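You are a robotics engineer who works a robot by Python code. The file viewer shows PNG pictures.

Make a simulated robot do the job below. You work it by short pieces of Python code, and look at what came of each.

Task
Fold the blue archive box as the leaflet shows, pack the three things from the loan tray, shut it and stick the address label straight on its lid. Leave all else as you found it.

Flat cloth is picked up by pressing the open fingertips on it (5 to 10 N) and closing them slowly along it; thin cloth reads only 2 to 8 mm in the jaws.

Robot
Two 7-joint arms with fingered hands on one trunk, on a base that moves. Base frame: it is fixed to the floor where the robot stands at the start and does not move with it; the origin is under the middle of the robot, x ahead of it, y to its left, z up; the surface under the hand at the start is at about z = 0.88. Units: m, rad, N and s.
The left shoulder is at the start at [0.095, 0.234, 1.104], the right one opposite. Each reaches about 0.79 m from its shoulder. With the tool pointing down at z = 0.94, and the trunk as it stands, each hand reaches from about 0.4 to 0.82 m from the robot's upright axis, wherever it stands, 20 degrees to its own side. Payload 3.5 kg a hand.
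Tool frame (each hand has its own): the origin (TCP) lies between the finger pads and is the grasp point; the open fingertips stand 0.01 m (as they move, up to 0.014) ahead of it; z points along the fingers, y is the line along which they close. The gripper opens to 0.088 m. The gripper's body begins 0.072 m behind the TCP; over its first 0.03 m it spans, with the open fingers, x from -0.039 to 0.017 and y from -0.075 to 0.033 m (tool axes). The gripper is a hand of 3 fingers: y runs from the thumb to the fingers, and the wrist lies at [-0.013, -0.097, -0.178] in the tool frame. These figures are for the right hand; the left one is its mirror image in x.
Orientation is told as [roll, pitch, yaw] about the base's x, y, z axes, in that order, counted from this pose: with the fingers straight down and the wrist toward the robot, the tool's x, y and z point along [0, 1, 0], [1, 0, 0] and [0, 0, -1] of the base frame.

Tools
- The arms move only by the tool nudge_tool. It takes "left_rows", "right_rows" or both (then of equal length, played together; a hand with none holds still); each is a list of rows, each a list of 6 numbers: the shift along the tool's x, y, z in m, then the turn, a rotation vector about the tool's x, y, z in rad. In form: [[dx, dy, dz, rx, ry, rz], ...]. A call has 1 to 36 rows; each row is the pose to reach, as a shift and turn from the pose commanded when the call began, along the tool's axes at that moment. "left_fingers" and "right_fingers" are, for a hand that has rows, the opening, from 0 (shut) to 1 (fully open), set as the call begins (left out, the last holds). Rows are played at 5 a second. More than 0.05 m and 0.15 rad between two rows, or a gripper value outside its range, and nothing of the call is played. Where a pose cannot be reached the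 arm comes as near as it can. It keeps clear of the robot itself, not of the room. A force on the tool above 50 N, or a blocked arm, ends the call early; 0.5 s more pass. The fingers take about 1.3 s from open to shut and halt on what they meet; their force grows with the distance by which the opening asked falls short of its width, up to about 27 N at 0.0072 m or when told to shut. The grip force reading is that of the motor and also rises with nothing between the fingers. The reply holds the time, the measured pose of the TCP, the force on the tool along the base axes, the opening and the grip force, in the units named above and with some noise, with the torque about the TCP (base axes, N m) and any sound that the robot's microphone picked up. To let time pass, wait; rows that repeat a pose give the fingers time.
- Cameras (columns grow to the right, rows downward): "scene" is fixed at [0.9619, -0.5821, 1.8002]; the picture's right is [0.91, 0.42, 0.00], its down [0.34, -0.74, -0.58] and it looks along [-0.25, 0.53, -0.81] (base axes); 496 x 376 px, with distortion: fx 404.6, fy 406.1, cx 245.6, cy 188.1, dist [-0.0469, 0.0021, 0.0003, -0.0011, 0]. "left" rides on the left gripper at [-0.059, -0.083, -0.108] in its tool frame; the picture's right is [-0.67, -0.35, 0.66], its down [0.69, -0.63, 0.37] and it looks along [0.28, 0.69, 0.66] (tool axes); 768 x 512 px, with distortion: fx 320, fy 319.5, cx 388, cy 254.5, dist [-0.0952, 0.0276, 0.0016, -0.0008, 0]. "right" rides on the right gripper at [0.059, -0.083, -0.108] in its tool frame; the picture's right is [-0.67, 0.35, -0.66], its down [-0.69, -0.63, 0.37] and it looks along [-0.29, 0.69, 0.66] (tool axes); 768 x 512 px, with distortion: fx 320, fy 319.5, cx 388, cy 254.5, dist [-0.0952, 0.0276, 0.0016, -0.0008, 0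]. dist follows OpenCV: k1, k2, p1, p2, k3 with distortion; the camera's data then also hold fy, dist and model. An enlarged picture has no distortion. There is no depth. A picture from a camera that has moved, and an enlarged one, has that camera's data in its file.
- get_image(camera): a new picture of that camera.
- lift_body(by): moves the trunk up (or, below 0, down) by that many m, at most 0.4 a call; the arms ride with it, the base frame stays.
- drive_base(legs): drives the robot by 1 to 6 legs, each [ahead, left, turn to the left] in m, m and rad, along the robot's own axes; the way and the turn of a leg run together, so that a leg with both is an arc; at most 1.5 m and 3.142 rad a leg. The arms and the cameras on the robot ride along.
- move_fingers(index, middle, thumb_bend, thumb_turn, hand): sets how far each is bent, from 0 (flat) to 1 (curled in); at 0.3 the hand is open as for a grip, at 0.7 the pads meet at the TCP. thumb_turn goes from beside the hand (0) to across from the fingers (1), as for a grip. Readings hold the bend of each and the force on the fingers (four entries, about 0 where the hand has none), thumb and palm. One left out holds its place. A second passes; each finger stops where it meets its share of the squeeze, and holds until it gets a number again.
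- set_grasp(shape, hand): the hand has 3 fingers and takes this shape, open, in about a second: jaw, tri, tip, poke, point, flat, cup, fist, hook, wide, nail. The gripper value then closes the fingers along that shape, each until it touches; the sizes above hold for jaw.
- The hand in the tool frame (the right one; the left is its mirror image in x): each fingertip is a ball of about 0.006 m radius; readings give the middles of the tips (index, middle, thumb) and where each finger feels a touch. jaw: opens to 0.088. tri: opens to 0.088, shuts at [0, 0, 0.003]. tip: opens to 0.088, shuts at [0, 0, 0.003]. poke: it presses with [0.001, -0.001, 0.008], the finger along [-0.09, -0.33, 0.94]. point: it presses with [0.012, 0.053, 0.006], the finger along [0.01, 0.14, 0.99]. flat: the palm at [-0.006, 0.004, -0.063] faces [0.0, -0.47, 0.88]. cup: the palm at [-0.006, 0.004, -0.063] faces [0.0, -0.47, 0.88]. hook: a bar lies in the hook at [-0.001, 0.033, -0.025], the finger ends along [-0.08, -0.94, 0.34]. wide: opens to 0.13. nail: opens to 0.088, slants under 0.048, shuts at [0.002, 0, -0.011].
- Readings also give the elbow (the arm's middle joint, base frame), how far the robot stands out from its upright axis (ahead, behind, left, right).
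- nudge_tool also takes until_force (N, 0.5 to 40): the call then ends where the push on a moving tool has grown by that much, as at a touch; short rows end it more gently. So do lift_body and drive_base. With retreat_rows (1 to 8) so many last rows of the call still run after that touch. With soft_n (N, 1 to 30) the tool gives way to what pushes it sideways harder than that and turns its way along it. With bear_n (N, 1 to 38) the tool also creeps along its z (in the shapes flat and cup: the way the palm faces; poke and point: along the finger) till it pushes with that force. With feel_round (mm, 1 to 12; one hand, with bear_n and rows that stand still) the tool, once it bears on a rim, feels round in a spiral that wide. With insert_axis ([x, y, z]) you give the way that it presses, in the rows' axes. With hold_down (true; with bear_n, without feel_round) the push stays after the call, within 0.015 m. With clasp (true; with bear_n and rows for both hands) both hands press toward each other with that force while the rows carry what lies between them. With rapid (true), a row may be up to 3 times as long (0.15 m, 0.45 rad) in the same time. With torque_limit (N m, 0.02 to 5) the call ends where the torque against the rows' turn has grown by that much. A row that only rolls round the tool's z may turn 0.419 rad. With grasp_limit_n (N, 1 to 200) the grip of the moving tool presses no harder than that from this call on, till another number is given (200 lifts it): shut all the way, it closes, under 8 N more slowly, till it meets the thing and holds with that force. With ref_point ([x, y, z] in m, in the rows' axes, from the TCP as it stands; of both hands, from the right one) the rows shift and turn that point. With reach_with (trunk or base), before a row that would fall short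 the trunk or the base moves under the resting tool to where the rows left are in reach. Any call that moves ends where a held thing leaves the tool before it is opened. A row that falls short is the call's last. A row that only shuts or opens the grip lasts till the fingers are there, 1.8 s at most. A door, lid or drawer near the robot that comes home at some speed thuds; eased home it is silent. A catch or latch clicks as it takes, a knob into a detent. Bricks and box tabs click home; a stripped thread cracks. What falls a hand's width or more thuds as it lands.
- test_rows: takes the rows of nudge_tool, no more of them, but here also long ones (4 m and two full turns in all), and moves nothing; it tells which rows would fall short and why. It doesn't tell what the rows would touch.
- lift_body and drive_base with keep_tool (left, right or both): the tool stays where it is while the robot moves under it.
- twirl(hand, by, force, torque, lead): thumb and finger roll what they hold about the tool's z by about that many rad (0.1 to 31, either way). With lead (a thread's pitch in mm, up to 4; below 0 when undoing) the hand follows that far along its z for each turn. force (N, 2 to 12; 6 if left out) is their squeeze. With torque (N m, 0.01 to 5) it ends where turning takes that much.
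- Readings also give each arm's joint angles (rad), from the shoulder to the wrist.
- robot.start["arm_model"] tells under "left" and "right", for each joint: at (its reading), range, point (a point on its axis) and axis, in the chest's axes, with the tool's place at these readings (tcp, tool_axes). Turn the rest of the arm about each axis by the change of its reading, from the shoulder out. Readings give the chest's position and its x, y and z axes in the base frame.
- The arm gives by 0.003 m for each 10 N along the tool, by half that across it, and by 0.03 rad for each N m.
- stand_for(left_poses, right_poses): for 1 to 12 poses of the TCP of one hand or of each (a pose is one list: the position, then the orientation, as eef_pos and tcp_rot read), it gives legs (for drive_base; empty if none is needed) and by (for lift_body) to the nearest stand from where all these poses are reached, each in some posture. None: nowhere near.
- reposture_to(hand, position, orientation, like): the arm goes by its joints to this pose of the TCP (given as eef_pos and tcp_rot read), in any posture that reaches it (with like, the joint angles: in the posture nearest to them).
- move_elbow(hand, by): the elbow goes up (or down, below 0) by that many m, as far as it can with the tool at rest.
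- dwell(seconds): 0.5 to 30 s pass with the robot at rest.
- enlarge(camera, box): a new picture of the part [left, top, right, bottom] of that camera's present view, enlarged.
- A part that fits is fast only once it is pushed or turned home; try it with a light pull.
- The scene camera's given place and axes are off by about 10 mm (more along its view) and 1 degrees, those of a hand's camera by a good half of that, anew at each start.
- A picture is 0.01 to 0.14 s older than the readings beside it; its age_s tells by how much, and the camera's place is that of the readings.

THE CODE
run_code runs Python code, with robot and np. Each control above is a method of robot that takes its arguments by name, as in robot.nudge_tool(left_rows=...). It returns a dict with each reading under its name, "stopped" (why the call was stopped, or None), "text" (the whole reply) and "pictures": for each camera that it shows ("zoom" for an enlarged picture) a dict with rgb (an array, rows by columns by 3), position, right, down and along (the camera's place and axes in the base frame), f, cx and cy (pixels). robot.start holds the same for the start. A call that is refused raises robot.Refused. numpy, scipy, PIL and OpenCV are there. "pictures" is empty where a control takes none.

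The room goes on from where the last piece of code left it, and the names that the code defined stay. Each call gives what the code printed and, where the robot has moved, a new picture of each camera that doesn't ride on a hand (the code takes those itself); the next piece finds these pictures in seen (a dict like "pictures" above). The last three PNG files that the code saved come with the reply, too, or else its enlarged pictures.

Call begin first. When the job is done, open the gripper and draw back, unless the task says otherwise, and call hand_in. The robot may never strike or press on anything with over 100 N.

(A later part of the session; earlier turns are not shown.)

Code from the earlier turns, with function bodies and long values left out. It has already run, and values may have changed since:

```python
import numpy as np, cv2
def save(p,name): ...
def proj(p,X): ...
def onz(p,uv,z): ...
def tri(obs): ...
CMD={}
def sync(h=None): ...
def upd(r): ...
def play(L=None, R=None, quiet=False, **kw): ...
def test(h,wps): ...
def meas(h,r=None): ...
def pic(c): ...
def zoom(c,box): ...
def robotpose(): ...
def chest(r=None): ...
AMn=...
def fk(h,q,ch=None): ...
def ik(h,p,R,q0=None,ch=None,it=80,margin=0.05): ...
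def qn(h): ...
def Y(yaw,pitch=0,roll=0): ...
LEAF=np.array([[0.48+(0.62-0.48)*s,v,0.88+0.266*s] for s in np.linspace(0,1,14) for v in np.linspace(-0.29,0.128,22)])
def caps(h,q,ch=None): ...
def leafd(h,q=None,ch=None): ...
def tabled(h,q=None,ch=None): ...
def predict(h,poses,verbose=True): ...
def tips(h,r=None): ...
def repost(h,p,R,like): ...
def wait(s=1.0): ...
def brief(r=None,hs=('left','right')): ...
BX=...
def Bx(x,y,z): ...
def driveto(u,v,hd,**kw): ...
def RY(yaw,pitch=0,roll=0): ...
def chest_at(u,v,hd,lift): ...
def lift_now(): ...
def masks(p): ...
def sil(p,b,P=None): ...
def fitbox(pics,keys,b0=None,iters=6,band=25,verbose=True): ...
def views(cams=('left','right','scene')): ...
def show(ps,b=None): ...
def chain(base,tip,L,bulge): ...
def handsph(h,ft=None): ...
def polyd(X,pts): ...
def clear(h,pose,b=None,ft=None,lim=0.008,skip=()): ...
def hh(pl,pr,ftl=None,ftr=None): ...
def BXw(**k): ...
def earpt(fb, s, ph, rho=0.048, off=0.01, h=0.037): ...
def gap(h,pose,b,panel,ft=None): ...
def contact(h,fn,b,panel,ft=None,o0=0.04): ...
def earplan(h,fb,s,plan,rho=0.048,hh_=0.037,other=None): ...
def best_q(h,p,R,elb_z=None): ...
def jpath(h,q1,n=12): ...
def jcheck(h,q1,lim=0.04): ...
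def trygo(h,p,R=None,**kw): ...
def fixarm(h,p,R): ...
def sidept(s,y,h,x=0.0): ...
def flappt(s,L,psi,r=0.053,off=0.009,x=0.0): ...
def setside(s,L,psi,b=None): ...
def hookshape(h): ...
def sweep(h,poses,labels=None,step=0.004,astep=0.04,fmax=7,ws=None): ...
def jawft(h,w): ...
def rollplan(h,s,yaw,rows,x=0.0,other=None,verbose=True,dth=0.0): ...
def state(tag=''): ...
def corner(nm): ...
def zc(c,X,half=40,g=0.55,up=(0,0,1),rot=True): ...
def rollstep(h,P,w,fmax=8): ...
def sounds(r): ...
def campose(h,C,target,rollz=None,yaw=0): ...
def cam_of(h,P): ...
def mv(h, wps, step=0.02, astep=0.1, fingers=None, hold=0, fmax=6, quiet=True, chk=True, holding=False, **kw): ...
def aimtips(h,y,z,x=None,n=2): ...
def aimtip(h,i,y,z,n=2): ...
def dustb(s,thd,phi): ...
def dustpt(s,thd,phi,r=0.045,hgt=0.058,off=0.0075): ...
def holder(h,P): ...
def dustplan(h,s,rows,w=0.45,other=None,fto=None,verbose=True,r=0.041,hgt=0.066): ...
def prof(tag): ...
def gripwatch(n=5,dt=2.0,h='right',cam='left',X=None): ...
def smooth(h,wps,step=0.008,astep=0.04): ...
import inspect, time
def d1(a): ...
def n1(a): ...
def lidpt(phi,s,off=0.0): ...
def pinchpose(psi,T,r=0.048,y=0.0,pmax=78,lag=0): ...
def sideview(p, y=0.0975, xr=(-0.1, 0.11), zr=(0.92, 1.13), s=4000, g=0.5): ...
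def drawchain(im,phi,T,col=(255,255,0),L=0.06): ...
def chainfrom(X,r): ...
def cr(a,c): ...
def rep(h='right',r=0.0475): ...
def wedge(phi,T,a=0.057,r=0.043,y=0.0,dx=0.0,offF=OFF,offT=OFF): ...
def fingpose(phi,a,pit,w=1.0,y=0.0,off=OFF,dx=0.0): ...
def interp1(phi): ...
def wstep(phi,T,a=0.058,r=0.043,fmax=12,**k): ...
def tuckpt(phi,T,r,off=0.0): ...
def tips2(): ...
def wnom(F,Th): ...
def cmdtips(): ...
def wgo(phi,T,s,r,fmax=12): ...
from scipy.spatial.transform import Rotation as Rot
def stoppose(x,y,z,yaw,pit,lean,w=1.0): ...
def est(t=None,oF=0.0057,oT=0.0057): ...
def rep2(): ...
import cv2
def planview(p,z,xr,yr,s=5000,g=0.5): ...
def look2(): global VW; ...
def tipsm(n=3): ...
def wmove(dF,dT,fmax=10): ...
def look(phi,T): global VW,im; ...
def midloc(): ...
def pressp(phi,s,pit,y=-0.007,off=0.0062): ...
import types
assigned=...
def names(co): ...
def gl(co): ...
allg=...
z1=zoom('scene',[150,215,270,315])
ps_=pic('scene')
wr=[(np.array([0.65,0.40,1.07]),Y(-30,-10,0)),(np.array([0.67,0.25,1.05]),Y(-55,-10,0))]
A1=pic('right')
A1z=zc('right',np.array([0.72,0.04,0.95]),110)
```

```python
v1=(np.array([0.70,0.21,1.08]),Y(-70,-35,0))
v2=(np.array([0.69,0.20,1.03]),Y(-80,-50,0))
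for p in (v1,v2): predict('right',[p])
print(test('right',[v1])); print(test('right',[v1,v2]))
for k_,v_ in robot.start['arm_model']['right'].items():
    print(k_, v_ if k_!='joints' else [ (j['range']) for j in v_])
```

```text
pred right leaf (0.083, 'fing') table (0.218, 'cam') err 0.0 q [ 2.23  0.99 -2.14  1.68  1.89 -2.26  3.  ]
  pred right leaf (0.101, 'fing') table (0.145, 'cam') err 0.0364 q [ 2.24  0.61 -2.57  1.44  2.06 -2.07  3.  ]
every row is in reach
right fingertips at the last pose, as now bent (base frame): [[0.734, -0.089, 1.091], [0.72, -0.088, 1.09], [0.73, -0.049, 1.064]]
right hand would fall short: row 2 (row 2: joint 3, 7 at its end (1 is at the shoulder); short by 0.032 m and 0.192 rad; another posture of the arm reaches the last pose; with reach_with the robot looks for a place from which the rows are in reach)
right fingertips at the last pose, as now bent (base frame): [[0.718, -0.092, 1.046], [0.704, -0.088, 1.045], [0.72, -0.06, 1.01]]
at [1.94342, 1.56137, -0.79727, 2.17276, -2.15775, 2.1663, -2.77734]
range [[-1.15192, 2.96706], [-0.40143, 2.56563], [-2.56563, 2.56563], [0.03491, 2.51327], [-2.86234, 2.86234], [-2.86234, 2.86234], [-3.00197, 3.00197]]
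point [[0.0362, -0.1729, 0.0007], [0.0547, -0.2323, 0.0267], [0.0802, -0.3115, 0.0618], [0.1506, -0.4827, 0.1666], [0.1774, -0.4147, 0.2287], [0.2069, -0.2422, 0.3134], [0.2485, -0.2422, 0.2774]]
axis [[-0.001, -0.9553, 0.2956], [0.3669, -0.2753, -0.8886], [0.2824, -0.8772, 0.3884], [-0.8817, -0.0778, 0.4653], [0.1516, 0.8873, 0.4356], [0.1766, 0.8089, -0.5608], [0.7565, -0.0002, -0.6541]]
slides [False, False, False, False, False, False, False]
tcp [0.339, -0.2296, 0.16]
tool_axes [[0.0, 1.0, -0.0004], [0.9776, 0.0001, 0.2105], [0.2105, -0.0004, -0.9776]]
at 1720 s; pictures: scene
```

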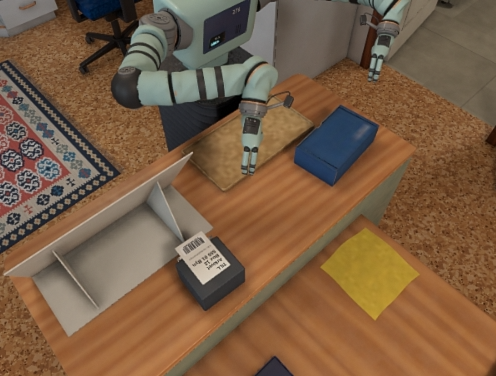

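```python
v1=(np.array([0.69,0.215,1.08]),Y(-68,-28,0))
predict('right',[v1]); mv('right',[v1]); brief()
A2=pic('right'); save(A2,'a.png')
c_=np.asarray(proj(A2,np.array([[0.73,0.04,0.95]])))[0]; print(c_)
A2z=zoom('right',[int(c_[0]-105),int(c_[1]-70),int(c_[0]+105),int(c_[1]+70)]); save(A2z,'b.png')
S1z=zoom('scene',[158,224,268,307]); save(S1z,'c.png')
```

```text
pred right leaf (0.078, 'fing') table (0.228, 'hand') err 0.0 q [ 2.04  1.13 -1.78  1.73  1.92 -2.46  3.  ]
  l p [0.6543 0.757  1.0286] rpy [  0.4 -15.1 -59.9] F [0.9 0.  0.2] w 0.0333 ff [0.1, 0.1, 0.0, 0.0] 
  r p [0.6929 0.2152 1.0788] rpy [  0.1 -28.  -68. ] F [ 0.1 -0.6 -1.2] w 0.0361 ff [0.0, 0.0, 0.0, 0.1] 
[323.9898201  303.27916979]
at 1722 s; pictures: scene, a.png, b.png, c.png
```

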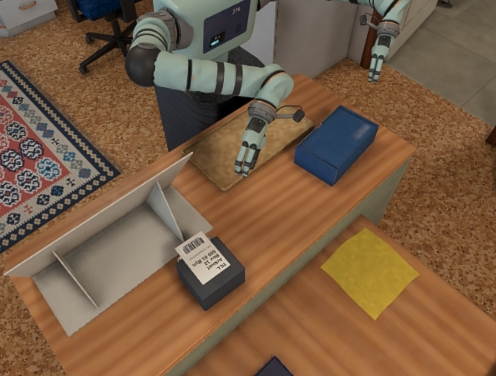

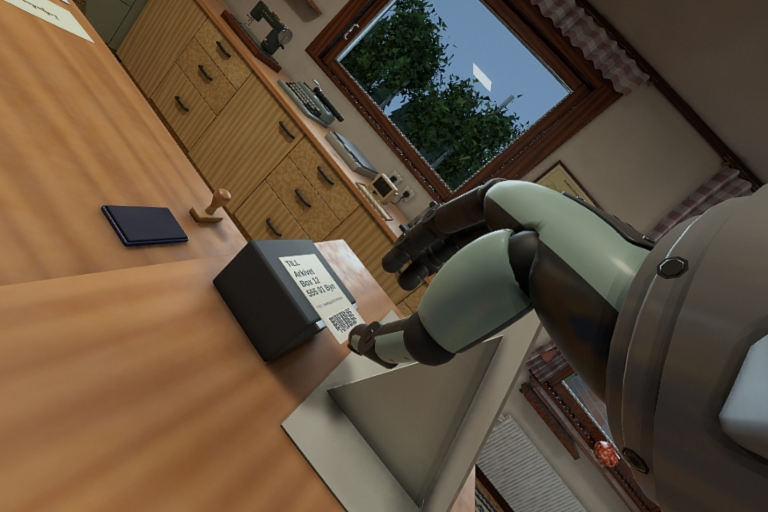

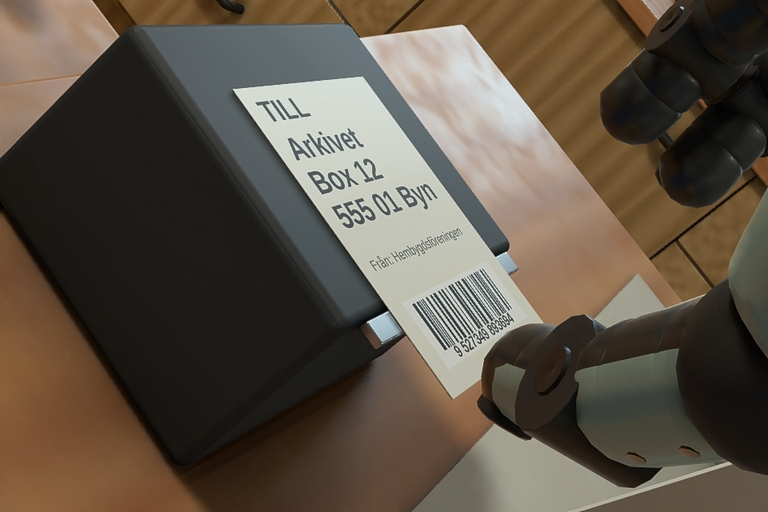

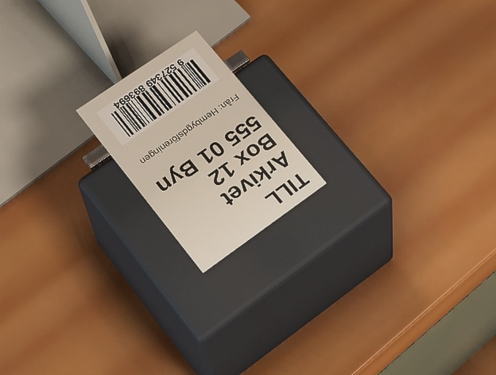

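```python
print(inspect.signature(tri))
def tri2(pa,ua,pb,ub):
    try: return tri([(pa,ua),(pb,ub)])
    except Exception as e:
        return tri(pa,ua,pb,ub)
prs={'FL':((233,89),(326,182)),'FR':((365,77),(203,272)),'NL':((453,399),(196,30)),'barNL':((377,336),(241,50))}
LB={}
for k_,(ua,ub) in prs.items():
    o=tri2(A2z,ua,S1z,ub); print(k_,o); LB[k_]=np.array(o[0] if isinstance(o,tuple) else o)
zl=np.mean([LB[k_][2] for k_ in ('FL','FR','NL')]); print(zl)
for ub in [(326,182),(203,272),(196,30),(76,109)]: print(onz(S1z,ub,zl).round(4))
for ua in [(233,89),(365,77),(453,399)]: print(onz(A2z,ua,zl).round(4))
print('disp bottom',onz(A2,(264,361),0.88),onz(A2,(213,281),0.88))
print('stand base corner',onz(A2,(281,424),0.883),'strut foot',onz(A2,(327,391),0.883),onz(A2,(422,511),0.883))
```

```text
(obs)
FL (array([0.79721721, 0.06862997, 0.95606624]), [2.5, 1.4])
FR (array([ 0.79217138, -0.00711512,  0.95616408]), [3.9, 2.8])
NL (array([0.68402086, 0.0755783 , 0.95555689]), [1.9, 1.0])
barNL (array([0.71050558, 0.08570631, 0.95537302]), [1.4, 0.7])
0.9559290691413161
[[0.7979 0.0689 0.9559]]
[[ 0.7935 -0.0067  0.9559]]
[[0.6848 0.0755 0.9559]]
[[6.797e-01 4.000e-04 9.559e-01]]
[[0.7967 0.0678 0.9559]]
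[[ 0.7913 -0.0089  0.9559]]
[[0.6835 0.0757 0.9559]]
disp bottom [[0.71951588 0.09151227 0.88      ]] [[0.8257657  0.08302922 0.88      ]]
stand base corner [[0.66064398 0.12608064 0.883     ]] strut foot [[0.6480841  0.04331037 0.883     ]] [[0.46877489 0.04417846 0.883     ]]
at 1722 s; pictures: none, as the robot has not moved
```

```python
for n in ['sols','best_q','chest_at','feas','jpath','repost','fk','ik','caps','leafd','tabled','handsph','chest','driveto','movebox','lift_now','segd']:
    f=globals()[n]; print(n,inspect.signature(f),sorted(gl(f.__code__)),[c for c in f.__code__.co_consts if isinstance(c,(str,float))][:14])
print(qn('left'),qn('right')); print(chest()); print(lift_now())
```

```text
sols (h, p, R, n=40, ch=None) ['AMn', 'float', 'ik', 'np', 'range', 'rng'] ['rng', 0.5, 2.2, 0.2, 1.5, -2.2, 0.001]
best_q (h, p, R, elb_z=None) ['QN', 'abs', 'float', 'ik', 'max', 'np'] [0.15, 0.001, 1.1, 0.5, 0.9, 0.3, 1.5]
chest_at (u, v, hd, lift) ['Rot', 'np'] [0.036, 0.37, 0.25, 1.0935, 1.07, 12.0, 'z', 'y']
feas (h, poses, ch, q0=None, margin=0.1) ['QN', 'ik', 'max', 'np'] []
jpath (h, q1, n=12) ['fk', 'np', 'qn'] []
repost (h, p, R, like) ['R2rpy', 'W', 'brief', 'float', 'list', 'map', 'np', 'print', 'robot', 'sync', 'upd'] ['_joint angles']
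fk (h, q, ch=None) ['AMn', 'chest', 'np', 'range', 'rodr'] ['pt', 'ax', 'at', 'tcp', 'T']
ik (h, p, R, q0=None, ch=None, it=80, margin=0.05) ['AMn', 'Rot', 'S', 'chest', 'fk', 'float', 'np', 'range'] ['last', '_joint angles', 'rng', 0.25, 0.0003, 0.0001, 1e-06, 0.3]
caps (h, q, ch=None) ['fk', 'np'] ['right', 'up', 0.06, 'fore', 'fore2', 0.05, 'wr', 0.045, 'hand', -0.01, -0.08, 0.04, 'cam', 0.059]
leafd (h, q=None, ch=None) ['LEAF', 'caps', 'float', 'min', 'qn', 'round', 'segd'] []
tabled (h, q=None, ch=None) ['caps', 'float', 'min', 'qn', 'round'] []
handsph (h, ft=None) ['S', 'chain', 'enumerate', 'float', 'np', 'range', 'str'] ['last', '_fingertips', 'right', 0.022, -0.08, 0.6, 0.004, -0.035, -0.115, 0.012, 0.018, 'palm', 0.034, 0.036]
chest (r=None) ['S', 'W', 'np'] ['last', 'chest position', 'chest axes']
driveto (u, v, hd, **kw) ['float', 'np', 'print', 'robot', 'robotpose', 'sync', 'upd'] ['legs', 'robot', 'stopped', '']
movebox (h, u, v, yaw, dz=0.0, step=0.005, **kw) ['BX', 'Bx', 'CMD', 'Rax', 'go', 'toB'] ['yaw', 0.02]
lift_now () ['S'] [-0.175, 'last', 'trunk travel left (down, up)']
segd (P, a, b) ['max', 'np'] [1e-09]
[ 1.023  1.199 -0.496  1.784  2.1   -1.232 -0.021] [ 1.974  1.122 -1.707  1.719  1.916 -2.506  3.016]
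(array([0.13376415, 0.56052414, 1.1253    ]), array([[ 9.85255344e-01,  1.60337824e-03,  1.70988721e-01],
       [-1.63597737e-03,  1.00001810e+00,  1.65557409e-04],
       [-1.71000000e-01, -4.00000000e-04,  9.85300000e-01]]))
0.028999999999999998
at 1722 s; pictures: none, as the robot has not moved
```

```python
def TU(yaw,t=0,roll=0):
    a_=np.radians(yaw); t_=np.radians(t)
    z_=np.array([np.cos(a_)*np.cos(t_),np.sin(a_)*np.cos(t_),-np.sin(t_)]); y_=np.array([-np.cos(a_)*np.sin(t_),-np.sin(a_)*np.sin(t_),-np.cos(t_)])
    return np.column_stack([np.cross(y_,z_),y_,z_])@Rot.from_rotvec([0,0,np.radians(roll)]).as_matrix()
Pp=np.array([0.695,0.062,0.956])
rng2=np.random.default_rng(1)
def allsols(h,p,R,ch,n=25):
    lo,hi=np.array(AMn[h]['rng']).T; out=[]
    for i in range(n):
        q0=np.array([rng2.uniform(0.5,2.2),rng2.uniform(0.2,1.5),rng2.uniform(-2.2,0.3),rng2.uniform(0.4,2.0),rng2.uniform(-2.7,2.7),rng2.uniform(-2.7,2.7),rng2.uniform(-2.8,2.8)])
        o=ik(h,p,R,q0=q0,ch=ch)
        q,e=o[0],o[1]
        if e<0.001: out.append((q,np.min(np.minimum(q-lo,hi-q))))
    return out
print(ik('left',CMD['left'][0],CMD['left'][1]))
t0_=time.time()
for h in ['left','right']:
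    for v_ in ([0.1,0.2,0.3,0.4] if h=='left' else [0.56,0.65,0.75]):
        ch=chest_at(0.107,v_,0,0.03)
        so=allsols(h,Pp,TU(-63),ch,n=14)
        so=[(q,m_,leafd(h,q,ch),tabled(h,q,ch)) for q,m_ in so]
        so.sort(key=lambda s_:-min(s_[1],0.5)-5*min(s_[2][0],0.04))
        print(h,v_,len(so))
        for s_ in so[:4]: print('   ',s_[0].round(2),round(s_[1],2),s_[2],s_[3])
print(time.time()-t0_)
```

```text
(array([ 1.02374459,  1.19537432, -0.49639998,  1.76527923,  2.11804096,
       -1.24414407, -0.0362715 ]), np.float64(7.927057897811823e-05))
left 0.1 11
    [ 1.95  0.76 -2.04  1.66 -1.34  0.    0.09] 0.53 (0.033, 'wr') (0.046, 'hand')
    [ 1.95  0.76 -2.04  1.66 -1.19  0.   -0.06] 0.53 (0.033, 'wr') (0.046, 'hand')
    [ 1.65  0.83 -1.61  1.67 -1.78  0.35  0.1 ] 0.85 (0.033, 'wr') (0.046, 'hand')
    [ 1.95  0.76 -2.04  1.66 -0.76 -0.   -0.49] 0.53 (0.033, 'wr') (0.046, 'hand')
left 0.2 13
    [ 2.02  0.46 -2.06  1.46  0.24 -0.05 -1.27] 0.51 (0.033, 'wr') (0.046, 'hand')
    [ 2.02  0.46 -2.05  1.46  0.35 -0.05 -1.38] 0.52 (0.033, 'wr') (0.046, 'hand')
    [ 1.49  0.52 -1.28  1.47 -2.13  0.68  0.09] 0.74 (0.033, 'wr') (0.046, 'hand')
    [ 2.01  0.47 -2.03  1.46  0.58 -0.05 -1.63] 0.53 (0.033, 'wr') (0.046, 'hand')
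left 0.3 13
    [ 1.57  0.19 -1.26  1.12 -2.13  0.69  0.05] 0.59 (0.033, 'wr') (0.046, 'hand')
    [ 1.45  0.13 -1.04  1.11 -2.32  0.85 -0.1 ] 0.53 (0.033, 'wr') (0.046, 'hand')
    [ 1.68  0.21 -1.45  1.12 -1.96  0.55  0.17] 0.62 (0.033, 'wr') (0.046, 'hand')
    [ 1.48  0.15 -1.1   1.11 -2.26  0.81 -0.06] 0.55 (0.033, 'wr') (0.046, 'hand')
left 0.4 0
right 0.56 12
    [ 1.43  1.27 -1.48  1.58  1.28 -1.78 -0.67] 0.93 (0.003, 'cam') (0.046, 'hand')
    [ 1.28  1.25 -1.25  1.58  1.23 -1.87 -0.71] 0.93 (0.003, 'cam') (0.046, 'hand')
    [ 1.41  1.27 -1.45  1.58  1.27 -1.79 -0.68] 0.93 (0.003, 'cam') (0.046, 'hand')
    [ 0.8   0.25  0.36  1.56 -0.04 -1.88 -1.85] 0.65 (0.003, 'cam') (-0.036, 'fore')
right 0.65 12
    [ 0.84  1.15 -0.53  1.41  0.91 -1.78 -1.18] 1.09 (0.003, 'cam') (0.046, 'hand')
    [ 1.29  1.36 -1.34  1.43  1.14 -1.53 -0.96] 1.09 (0.003, 'cam') (0.046, 'hand')
    [0.89 0.28 0.66 1.41 2.02 1.58 0.02] 0.68 (0.003, 'cam') (-0.017, 'fore')
    [ 0.87  0.31  0.61  1.41 -0.14 -1.61 -2.14] 0.71 (0.003, 'cam') (-0.018, 'fore')
right 0.75 12
    [ 0.78  1.06 -0.22  1.09  0.67 -1.47 -1.63] 1.06 (0.003, 'cam') (0.046, 'hand')
    [ 1.62  1.36 -2.01  1.11  1.25 -0.98 -1.18] 0.56 (0.003, 'cam') (0.046, 'hand')
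    [ 1.05  1.33 -0.98  1.11  1.01 -1.28 -1.36] 1.07 (0.003, 'cam') (0.046, 'hand')
    [ 1.34  1.39 -1.51  1.11  1.14 -1.14 -1.26] 1.06 (0.003, 'cam') (0.046, 'hand')
1.7469825744628906
at 1722 s; pictures: none, as the robot has not moved
```

```python
park=(np.array([0.50,0.28,1.20]),Y(0,-12,0))
wr=[(np.array([0.64,0.33,1.12]),Y(-35,-12,0)),(np.array([0.56,0.30,1.18]),Y(-10,-12,0)),park]
predict('right',wr); print(test('right',wr))
qp=ik('right',*park,q0=np.array([1.9,1.3,-1.0,2.1,1.7,-2.2,2.2]))[0]; print(qp.round(2))
for v_ in [0.5,0.4,0.3,0.2]: print(v_,leafd('right',qp,chest_at(0.107,v_,0,0.03)))
Pl=Bx(-0.045,0.009,0.975)
for v_ in [0.56,0.65,0.72]:
    ch=chest_at(0.107,v_,0,0.03)
    o=ik('left',Pl,TU(-54,11),q0=np.array([1.5,0.5,-1.3,1.47,-2.1,0.68,0.09]),ch=ch); print(v_,o[0].round(2),round(o[1],4),tabled('left',o[0],ch))
print(Pl)
```

```text
pred right leaf (0.148, 'fing') table (0.278, 'hand') err 0.0001 q [ 1.85  1.9  -0.85  2.34  2.19 -1.7   1.51]
every row is in reach
right fingertips at the last pose, as now bent (base frame): [[0.595, 0.068, 1.202], [0.589, 0.055, 1.201], [0.549, 0.081, 1.193]]
[ 1.69  1.89 -0.7   2.33  2.18 -1.7   1.51]
0.5 (0.113, 'fing')
0.4 (0.079, 'fing')
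0.3 (0.079, 'fing')
0.2 (0.079, 'fing')
0.56 [ 1.53  0.96 -1.32  1.93 -2.18  0.92  0.27] 0.0002 (0.08, 'hand')
0.65 [ 1.62  0.68 -1.34  1.77 -2.29  0.99  0.39] 0.0 (0.08, 'hand')
0.72 [ 1.67  0.47 -1.35  1.58 -2.31  1.02  0.42] 0.0001 (0.08, 'hand')
[0.65529282 0.56519565 0.975     ]
at 1722 s; pictures: scene
```

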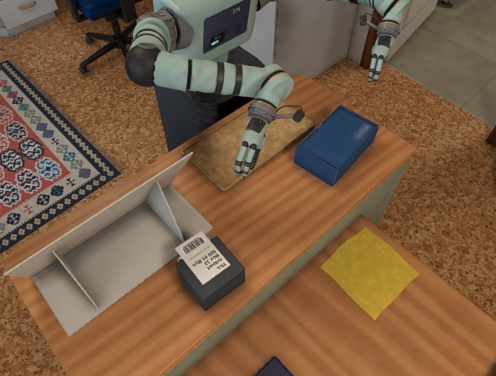

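```python
mv('right',wr)
mv('left',[(np.array([0.62,0.76,1.16]),Y(-50,-25,0))])
brief()
BX.update(lid=91,T=88)
Pf=(np.array([0.62,0.66,1.14]),TU(-54,10))
for q0 in [np.array([1.5,0.9,-1.2,1.8,-2.1,0.8,0.2]),np.array([1.5,0.9,-1.2,1.8,1.0,-0.8,-2.9])]:
    q1,e=ik('left',*Pf,q0=q0); print(q1.round(2),e)
    qa=qn('left')
    for s_ in np.linspace(0,1,9):
        q=qa+(q1-qa)*s_
        cp=caps('left',q); o=fk('left',q)
        print('   ',np.round(o[0],3),tabled('left',q))
```

```text
l p [0.62   0.7606 1.159 ] rpy [  0.3 -25.  -50. ] F [-0.1 -0.3 -0.2] w 0.0333 ff [0.1, 0.0, 0.1, 0.0] 
  r p [0.5007 0.2784 1.1992] rpy [  0.2 -12.1  -0. ] F [-0.8  0.3  0.6] w 0.0361 ff [0.0, 0.0, 0.1, 0.0] 
[ 1.71  1.37 -1.09  2.07 -1.68  1.14 -0.09] 0.0002757709627971742
    [0.617 0.76  1.163] (0.204, 'fore')
    [0.673 0.764 1.202] (0.211, 'fore')
    [0.696 0.754 1.258] (0.219, 'fore')
    [0.686 0.724 1.308] (0.228, 'fore')
    [0.651 0.679 1.327] (0.237, 'fore')
    [0.612 0.636 1.305] (0.246, 'fore')
    [0.589 0.613 1.251] (0.256, 'fore')
    [0.592 0.621 1.186] (0.266, 'fore')
    [0.62 0.66 1.14] (0.244, 'hand')
[ 1.74  1.38 -1.13  2.07  2.09 -1.12 -2.62] 1.7366284839379723e-05
    [0.617 0.76  1.163] (0.204, 'fore')
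    [0.622 0.752 1.153] (0.212, 'fore')
    [0.628 0.745 1.147] (0.22, 'fore')
    [0.634 0.735 1.145] (0.229, 'fore')
    [0.638 0.722 1.145] (0.239, 'fore')
    [0.639 0.708 1.146] (0.249, 'fore')
    [0.637 0.692 1.146] (0.257, 'hand')
    [0.63  0.675 1.145] (0.25, 'hand')
    [0.62 0.66 1.14] (0.244, 'hand')
at 1730 s; pictures: scene
```

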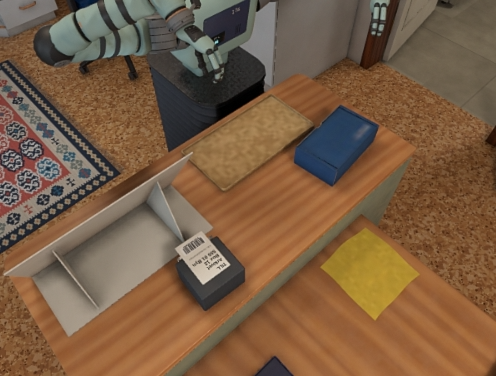

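```python
q1,e=ik('left',*Pf,q0=np.array([1.5,0.9,-1.2,1.8,-2.1,0.8,0.2]))
r=repost('left',Pf[0],Pf[1],q1)
print(qn('left'),meas('left'),CMD['left'])
save(pic('left'),'a.png')
```

```text
l p [0.6192 0.6597 1.1397] rpy [  0.2  80.1 126.2] F [-0.   0.1  0.1] w 0.0335 ff [0.0, 0.0, 0.0, 0.0] 
[1.651, 1.361, -1.049, 2.082, -1.709, 1.15, -0.079]
[ 1.651  1.361 -1.049  2.082 -1.709  1.15  -0.079] (array([0.61916526, 0.65967864, 1.1397    ]), array([[-8.08486226e-01, -1.01598283e-01,  5.79679059e-01],
       [-5.88514874e-01,  1.38709632e-01, -7.96498513e-01],
       [ 5.15812330e-04, -9.85107825e-01, -1.71936927e-01]])) (array([0.61916526, 0.65967864, 1.1397    ]), array([[-8.08486226e-01, -1.01598283e-01,  5.79679059e-01],
       [-5.88514874e-01,  1.38709632e-01, -7.96498513e-01],
       [ 5.15812330e-04, -9.85107825e-01, -1.71936927e-01]]))
at 1733 s; pictures: scene, a.png
```

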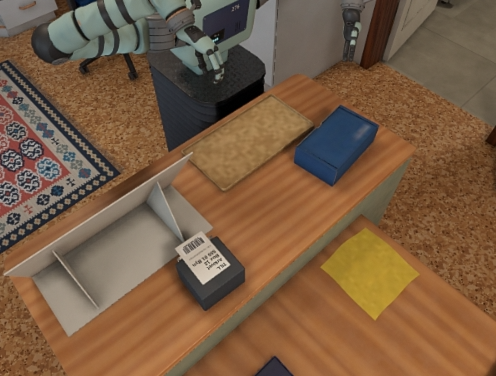

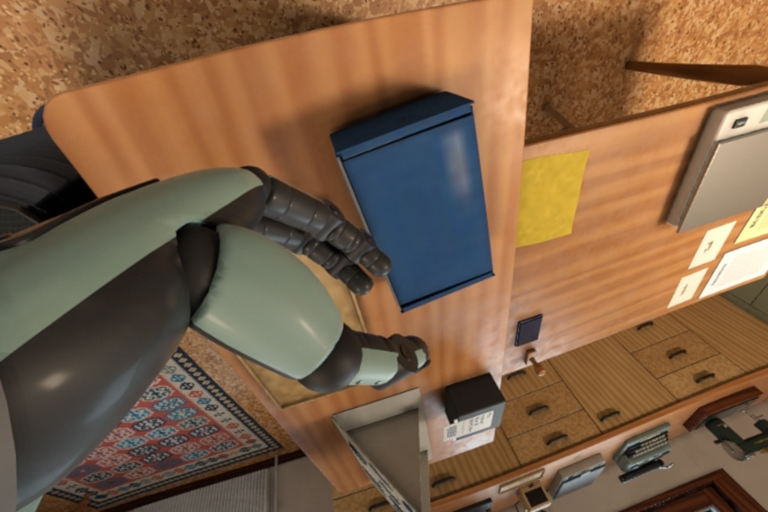

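```python
r=driveto(0.107,0.22,0); print(robotpose()); brief()
print(leafd('left'),leafd('right'))
save(pic('left'),'a.png'); Lf=pic('right'); save(Lf,'b.png')
```

```text
robot [ 0.107  0.213 -0.403] 
(np.float64(0.10698316857122231), np.float64(0.21330893474597223), np.float64(-0.4026497896151899))
  l p [0.6203 0.3085 1.1404] rpy [  0.   80.  125.8] F [ 0.6  0.4 -0.5] w 0.0335 ff [0.1, 0.0, 0.0, 0.0] 
  r p [ 0.5014 -0.0721  1.198 ] rpy [  0.4 -12.    0.1] F [ 0.1 -0.4 -0.2] w 0.0361 ff [0.0, 0.1, 0.0, 0.0] 
(0.159, 'thumb') (0.078, 'fing')
at 1736 s; pictures: scene, a.png, b.png
```

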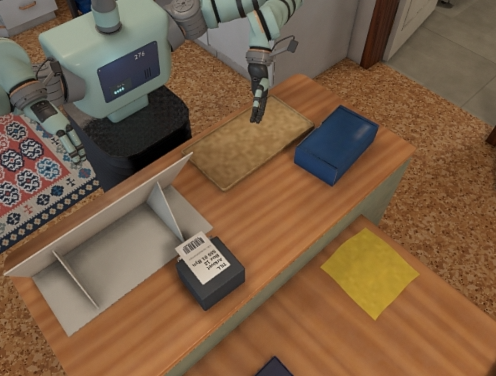

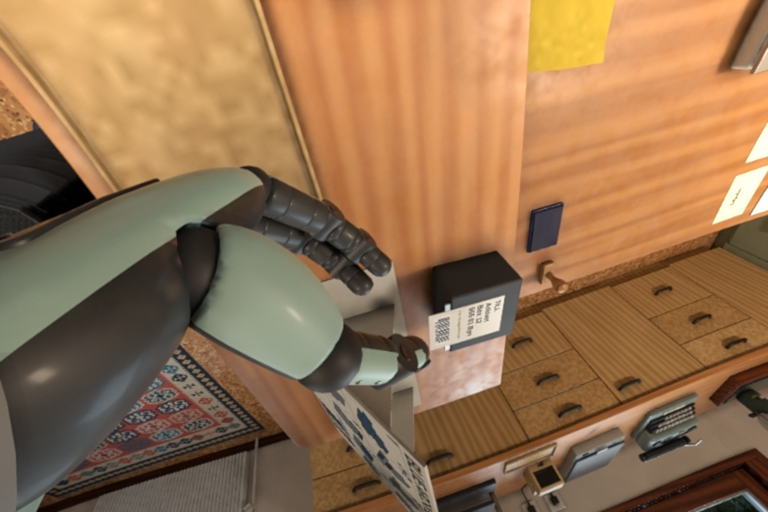

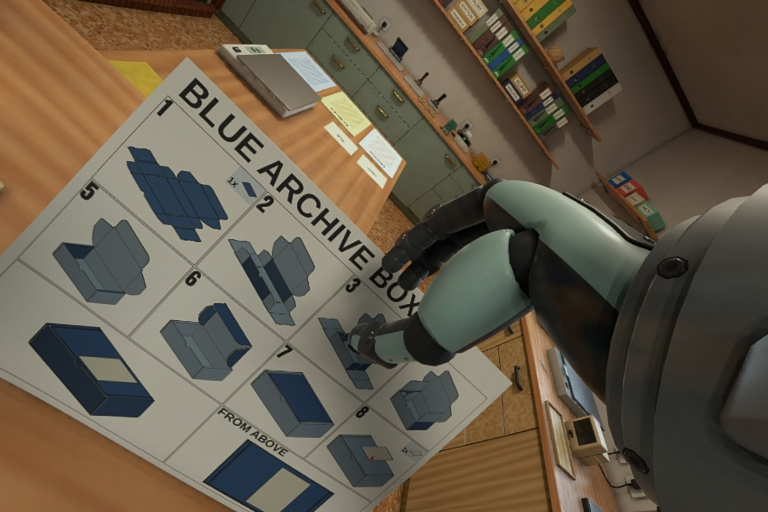

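```python
mv('right',[(np.array([0.47,-0.12,1.16]),Y(0,-5,0))]); print(leafd('right'))
Lf=pic('right')
def leafview(p,vr,sr,s=3000):
    o=np.array([0.48,0,0.88]); e=np.array([0.14,0,0.266]); e/=np.linalg.norm(e)
    vs=np.arange(vr[1],vr[0],-1/s); ss=np.arange(sr[1],sr[0],-1/s)
    VV,SS=np.meshgrid(vs,ss)
    P=o[None]+VV.reshape(-1,1)*np.array([0,1.,0])[None]+SS.reshape(-1,1)*e[None]
    uv=np.asarray(proj(p,P)).reshape(VV.shape+(2,)).astype(np.float32)
    im=cv2.remap(p['rgb'],uv[...,0],uv[...,1],cv2.INTER_CUBIC)
    return (255*(im/255.)**0.6).astype(np.uint8)
save(leafview(Lf,(-0.30,0.14),(-0.01,0.31),2400),'a.png')
def leafzoom(v,s_,half=70):
    o=np.array([0.48,0,0.88]); e=np.array([0.14,0,0.266]); e/=np.linalg.norm(e)
    c=np.asarray(proj(Lf,(o+np.array([0,v,0])+s_*e)[None]))[0]
    x0=int(np.clip(c[0]-1.5*half,0,768-3*half)); y0=int(np.clip(c[1]-half,0,512-2*half))
    return zoom('right',[x0,y0,x0+3*half,y0+2*half])
zf=leafzoom(-0.18,0.05,85); save(leafview(zf,(-0.29,-0.08),(0.0,0.11),5000),'b.png')
zf2=leafzoom(0.02,0.05,100); save(leafview(zf2,(-0.08,0.13),(0.0,0.11),5000),'c.png')
```

```text
(0.087, 'fing')
at 1738 s; pictures: scene, a.png, b.png, c.png
```

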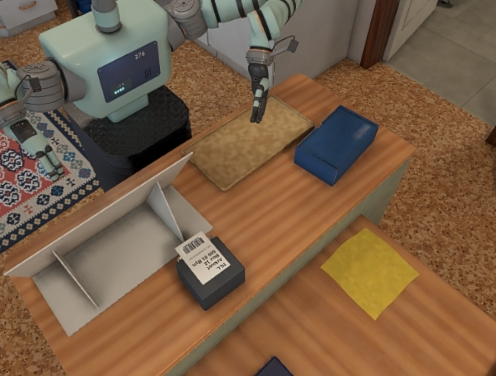

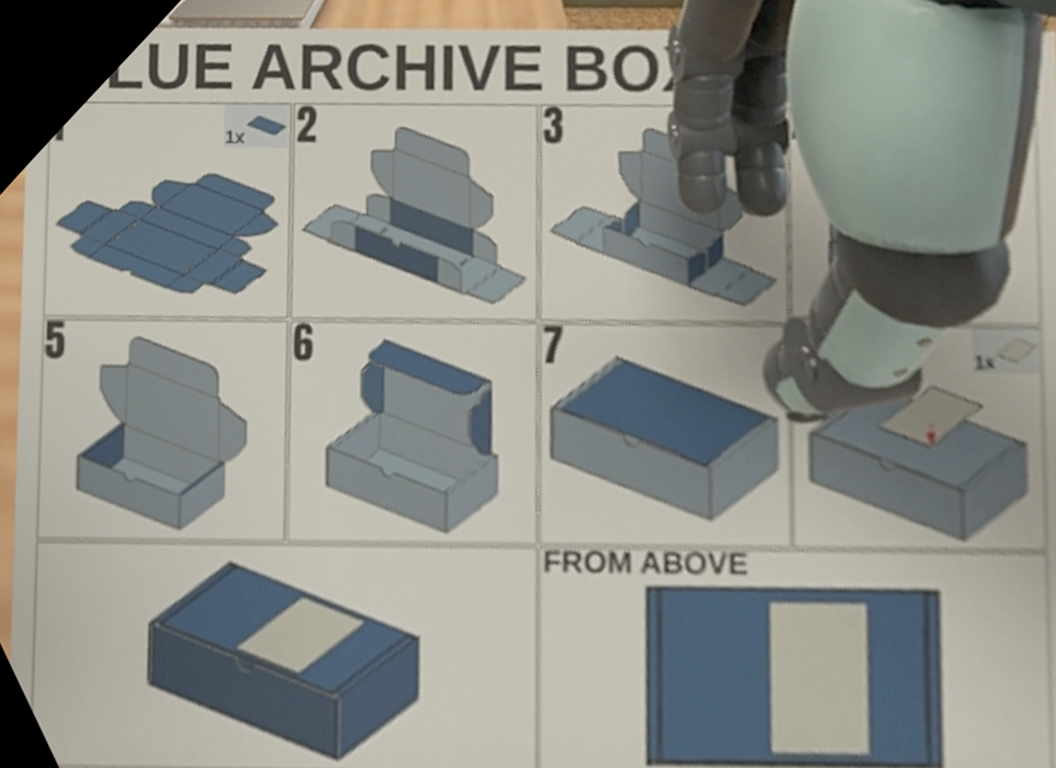

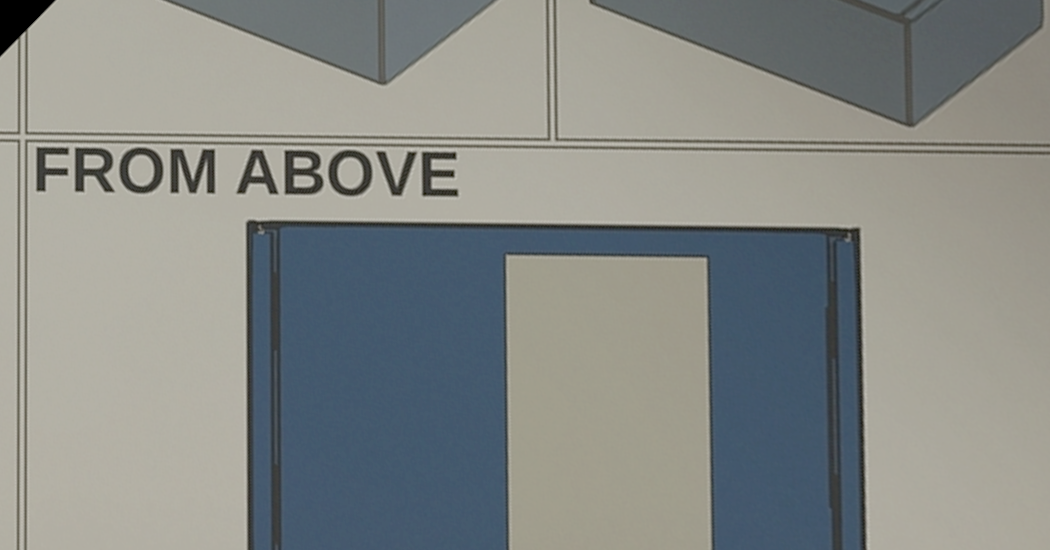

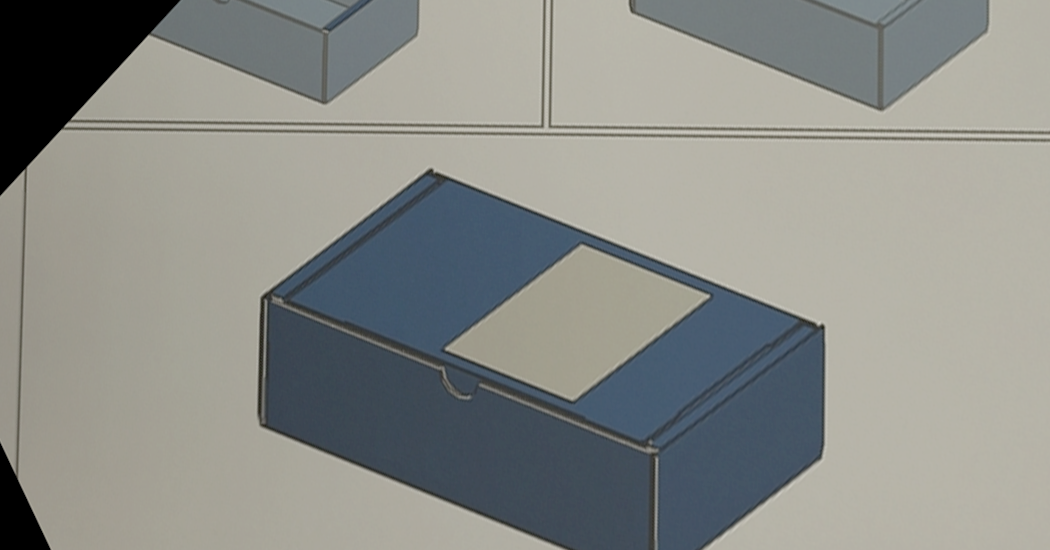

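```python
mv('right',[(np.array([0.47,-0.07,1.20]),Y(0,-10,0))])
NLc=np.array([0.684,0.0756,0.9557]); la=np.array([0.998,-0.063,0]); lb=np.array([-0.063,-0.998,0])
Rp=TU(-63,0)
def pinchP(a0=0.011,b0=0.014,back=0.0,dz=0.0): return NLc+a0*la+b0*lb-Rp[:,2]*(0.003+back)+np.array([0,0,dz])
wl=[(np.array([0.655,0.24,1.04]),TU(-63,5)),(pinchP(back=0.09,dz=0.015),Rp),(pinchP(back=0.045),Rp)]
predict('left',wl+[(pinchP(),Rp)]); print(test('left',wl+[(pinchP(),Rp)]))
mv('left',wl,fingers=0.36); brief(); print(leafd('left'),tabled('left'),qn('left'))
B1=pic('left'); save(B1,'a.png')
c_=np.asarray(proj(B1,(NLc+0.045*la+0.035*lb)[None]))[0]; print(c_)
B1z=zoom('left',[int(c_[0]-135),int(c_[1]-90),int(c_[0]+135),int(c_[1]+90)]); save(B1z,'b.png')
for X in [NLc,NLc+0.113*la,NLc+0.113*la+0.076*lb,NLc+0.076*lb]: print(np.asarray(proj(B1z,X[None]))[0].round(1))
```

```text
pred left leaf (0.029, 'wr') table (0.048, 'hand') err 0.0001 q [ 1.48  0.49 -1.3   1.46 -2.17  0.67  0.14]
every row is in reach
left fingertips at the last pose, as now bent (base frame): [[0.673, -0.203, 0.932], [0.659, -0.204, 0.932], [0.668, -0.202, 0.98]]
  l p [0.6727 0.1051 0.9555] rpy [-120.4   90.    -3.6] F [-0.1 -0.6  0.2] w 0.0312 ff [0.0, 0.0, 0.0, 0.0] 
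  r p [ 0.4709 -0.0683  1.2003] rpy [-0.  -9.9 -0.2] F [-0.5  0.4 -0.1] w 0.0361 ff [0.0, 0.0, 0.0, 0.1] 
(0.053, 'hand') (0.047, 'hand') [ 1.4    0.627 -1.237  1.656 -2.25   0.728  0.154]
[494.96461119 323.02287922]
[164.5 256.9]
[668.6  12.6]
[589.4 213.1]
[209.5 405.6]
at 1744 s; pictures: scene, a.png, b.png
```

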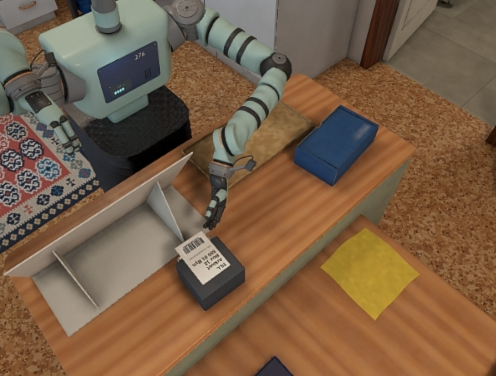

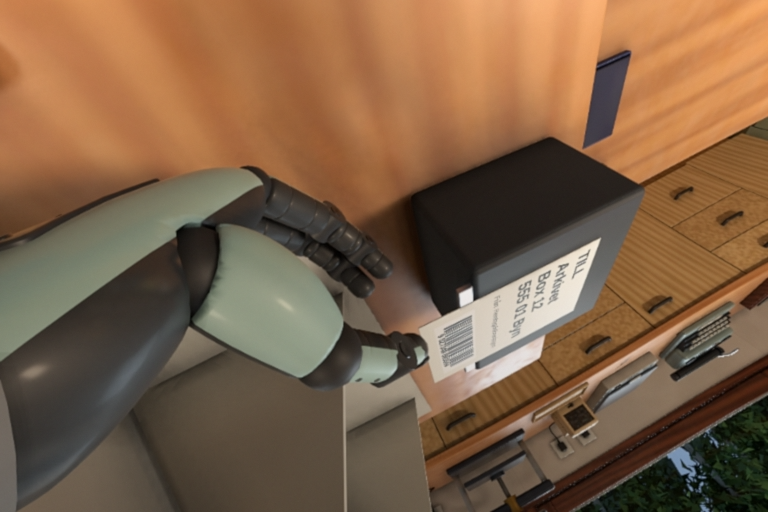

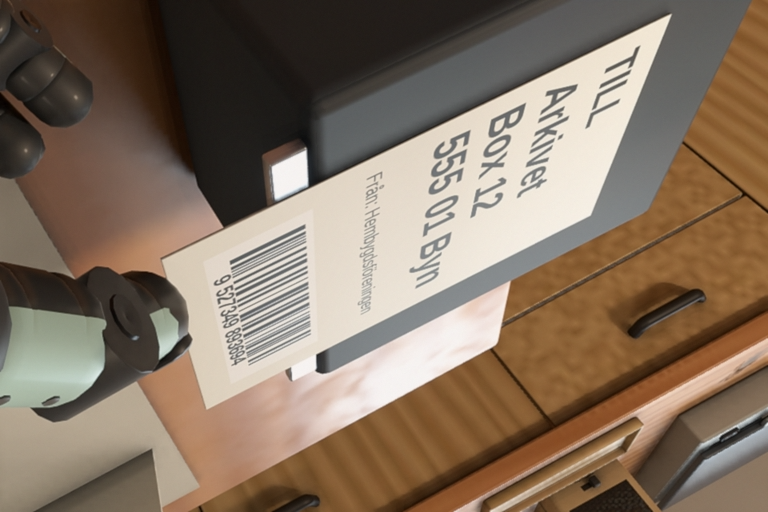

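```python
mv('left',[(pinchP(a0=0.0105,back=0.02,dz=-0.0007),Rp)],step=0.008)
r=mv('left',[(pinchP(a0=0.0105,dz=-0.0007),Rp)],step=0.005,hold=2); brief(r,('left',))
def tolab(X): d=np.array(X)-NLc; return np.array([d@la,d@lb,d[2]])
print(np.round([tolab(t_) for t_ in tips('left')],4), leafd('left'))
B2=pic('left'); c_=np.asarray(proj(B2,(NLc+0.025*la+0.025*lb)[None]))[0]
save(zoom('left',[int(c_[0]-135),int(c_[1]-90),int(c_[0]+135),int(c_[1]+90)]),'a.png')
save(zoom('scene',[158,204,268,287]),'b.png')
```

```text
!leaflet (0.039, 'wr')
  !leaflet (0.031, 'wr')
  l p [0.6935 0.066  0.9559] rpy [-119.3   89.8   -2.4] F [-0.3  0.1  0.5] w 0.0312 ff [0.0, 0.0, 0.1, 0.1] 
[[ 0.0163  0.0104 -0.0216]
 [ 0.0044  0.0174 -0.0226]
 [ 0.0107  0.0113  0.023 ]] (0.031, 'wr')
at 1748 s; pictures: scene, a.png, b.png
```

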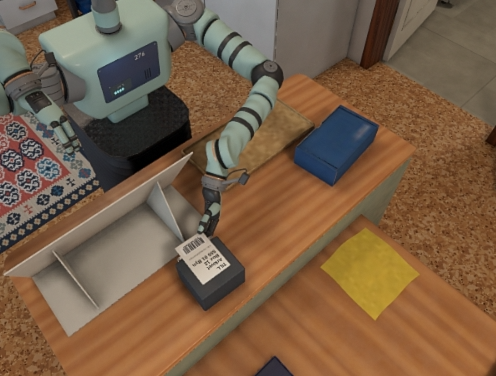

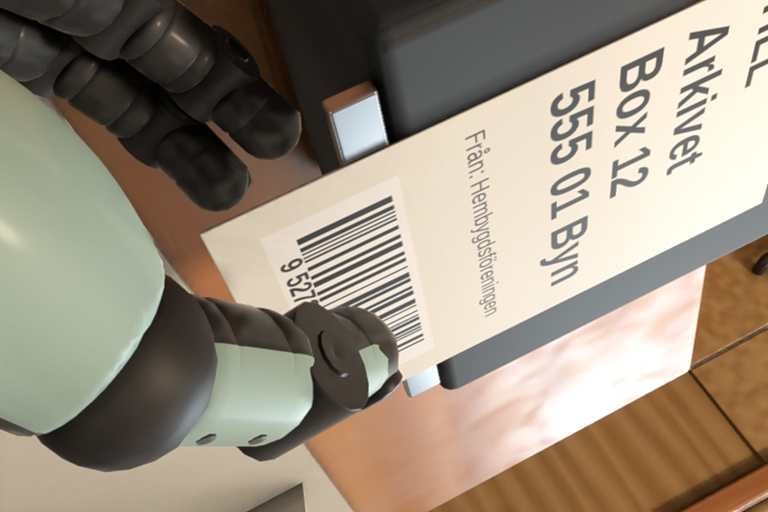

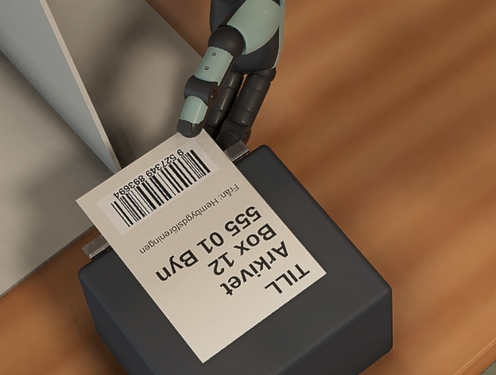

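```python
for w_ in [0.2,0.08]:
    r=play(L=[CMD['left']]*3,left_fingers=w_,grasp_limit_n=12,quiet=True); print(w_,r['left_finger forces'],np.round([tolab(t_) for t_ in tips('left')],4).tolist())
r=play(L=[CMD['left']]*6,left_fingers=0.0,grasp_limit_n=12,quiet=True); brief(r,('left',)); print(r['left_finger forces'],np.round([tolab(t_) for t_ in tips('left')],4).tolist(),sounds(r))
B2=pic('left'); c_=np.asarray(proj(B2,(NLc+0.045*la+0.03*lb)[None]))[0]
save(zoom('left',[int(c_[0]-180),int(c_[1]-120),int(c_[0]+180),int(c_[1]+120)]),'a.png')
save(zoom('scene',[158,204,268,287]),'b.png')
```

```text
0.2 [0.0, 0.0, 0.0, 0.0, 0.1, 0.0] [[0.0163, 0.0086, -0.0152], [0.0046, 0.0161, -0.015], [0.0112, 0.0101, 0.015]]
  l p [0.6936 0.0662 0.9558] rpy [-117.6   89.8   -0.7] F [ 0.2 -0.   0.1] w 0.0076 ff [0.0, 0.0, 0.1, 0.0] 
  STOPPED: stopped in row 3 (left hand): the held thing left the tool; the commanded pose is now the measured one
0.08 [0.0, 0.0, 0.1, 0.0, 0.1, 0.0] [[0.0169, 0.0103, -0.0098], [0.0038, 0.0163, -0.0088], [0.0116, 0.0105, 0.0112]]
  l p [0.6937 0.0661 0.9558] rpy [-118.2   89.8   -1.4] F [-0.2 -0.5 -0.1] w 0.0 ff [6.7, 3.1, 9.8, 0.0]  touch [[0.6997, 0.0655, 0.9572], [0.686, 0.0602, 0.9565], [0.6941, 0.0645, 0.9577]]
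[6.7, 3.1, 0.0, 0.1, 9.8, 0.0] [[0.0163, 0.0098, -0.0017], [0.0031, 0.0166, -0.0031], [0.0114, 0.0099, 0.0063]] []
at 1752 s; pictures: scene, a.png, b.png
```

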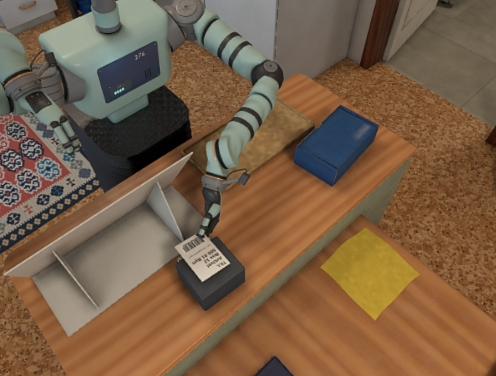

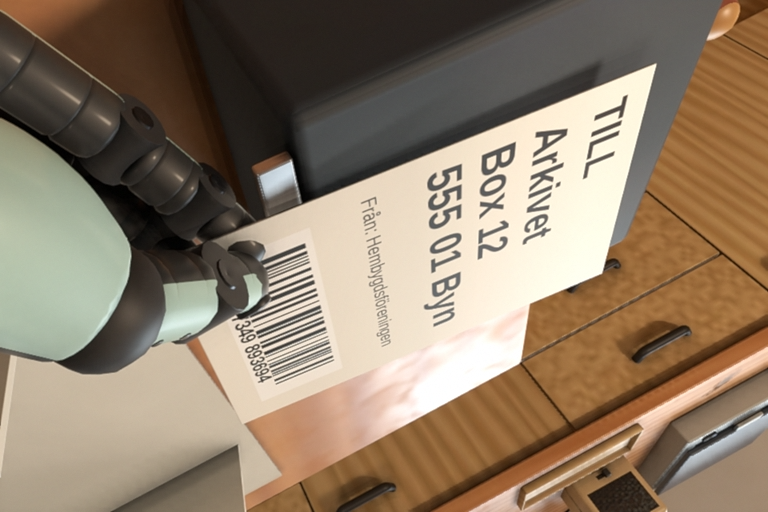

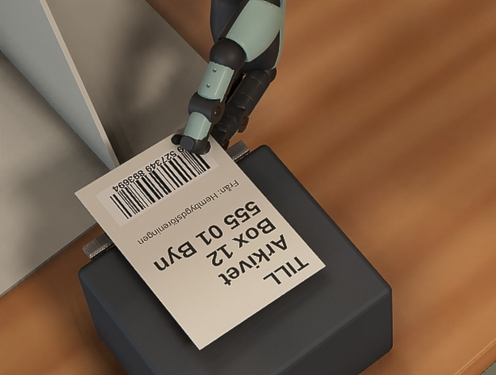

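```python
pL,RL=CMD['left']; pL=pL.copy()
r=mv('left',[(pL+np.array([0,0.002,0.012]),Rp)],step=0.004,holding=True); brief(r,('left',))
r=mv('left',[(pL+np.array([0,0.025,0.04]),Rp)],step=0.008,holding=True,hold=2); brief(r,('left',)); print(leafd('left'))
C1=zoom('left',[375,170,735,410]); save(C1,'a.png')
C2=zoom('scene',[150,196,270,287]); save(C2,'b.png')
```

```text
!leaflet (0.03, 'wr')
  l p [0.6927 0.0685 0.9671] rpy [-115.9   89.8    1. ] F [-0.4  0.1 -0.2] w 0.0 ff [6.7, 3.2, 9.8, 0.0]  touch [[0.6981, 0.0681, 0.9678], [0.6841, 0.0615, 0.9682], [0.6936, 0.0662, 0.9685]]
  l p [0.6922 0.0904 0.9975] rpy [-116.2   89.9    0.7] F [-0.4 -0.4  0.4] w 0.0 ff [7.0, 3.4, 10.5, 0.0]  touch [[0.6979, 0.0908, 0.9981], [0.6844, 0.084, 0.9981], [0.6931, 0.0885, 0.9985]]
(0.04, 'hand')
at 1755 s; pictures: scene, a.png, b.png
```

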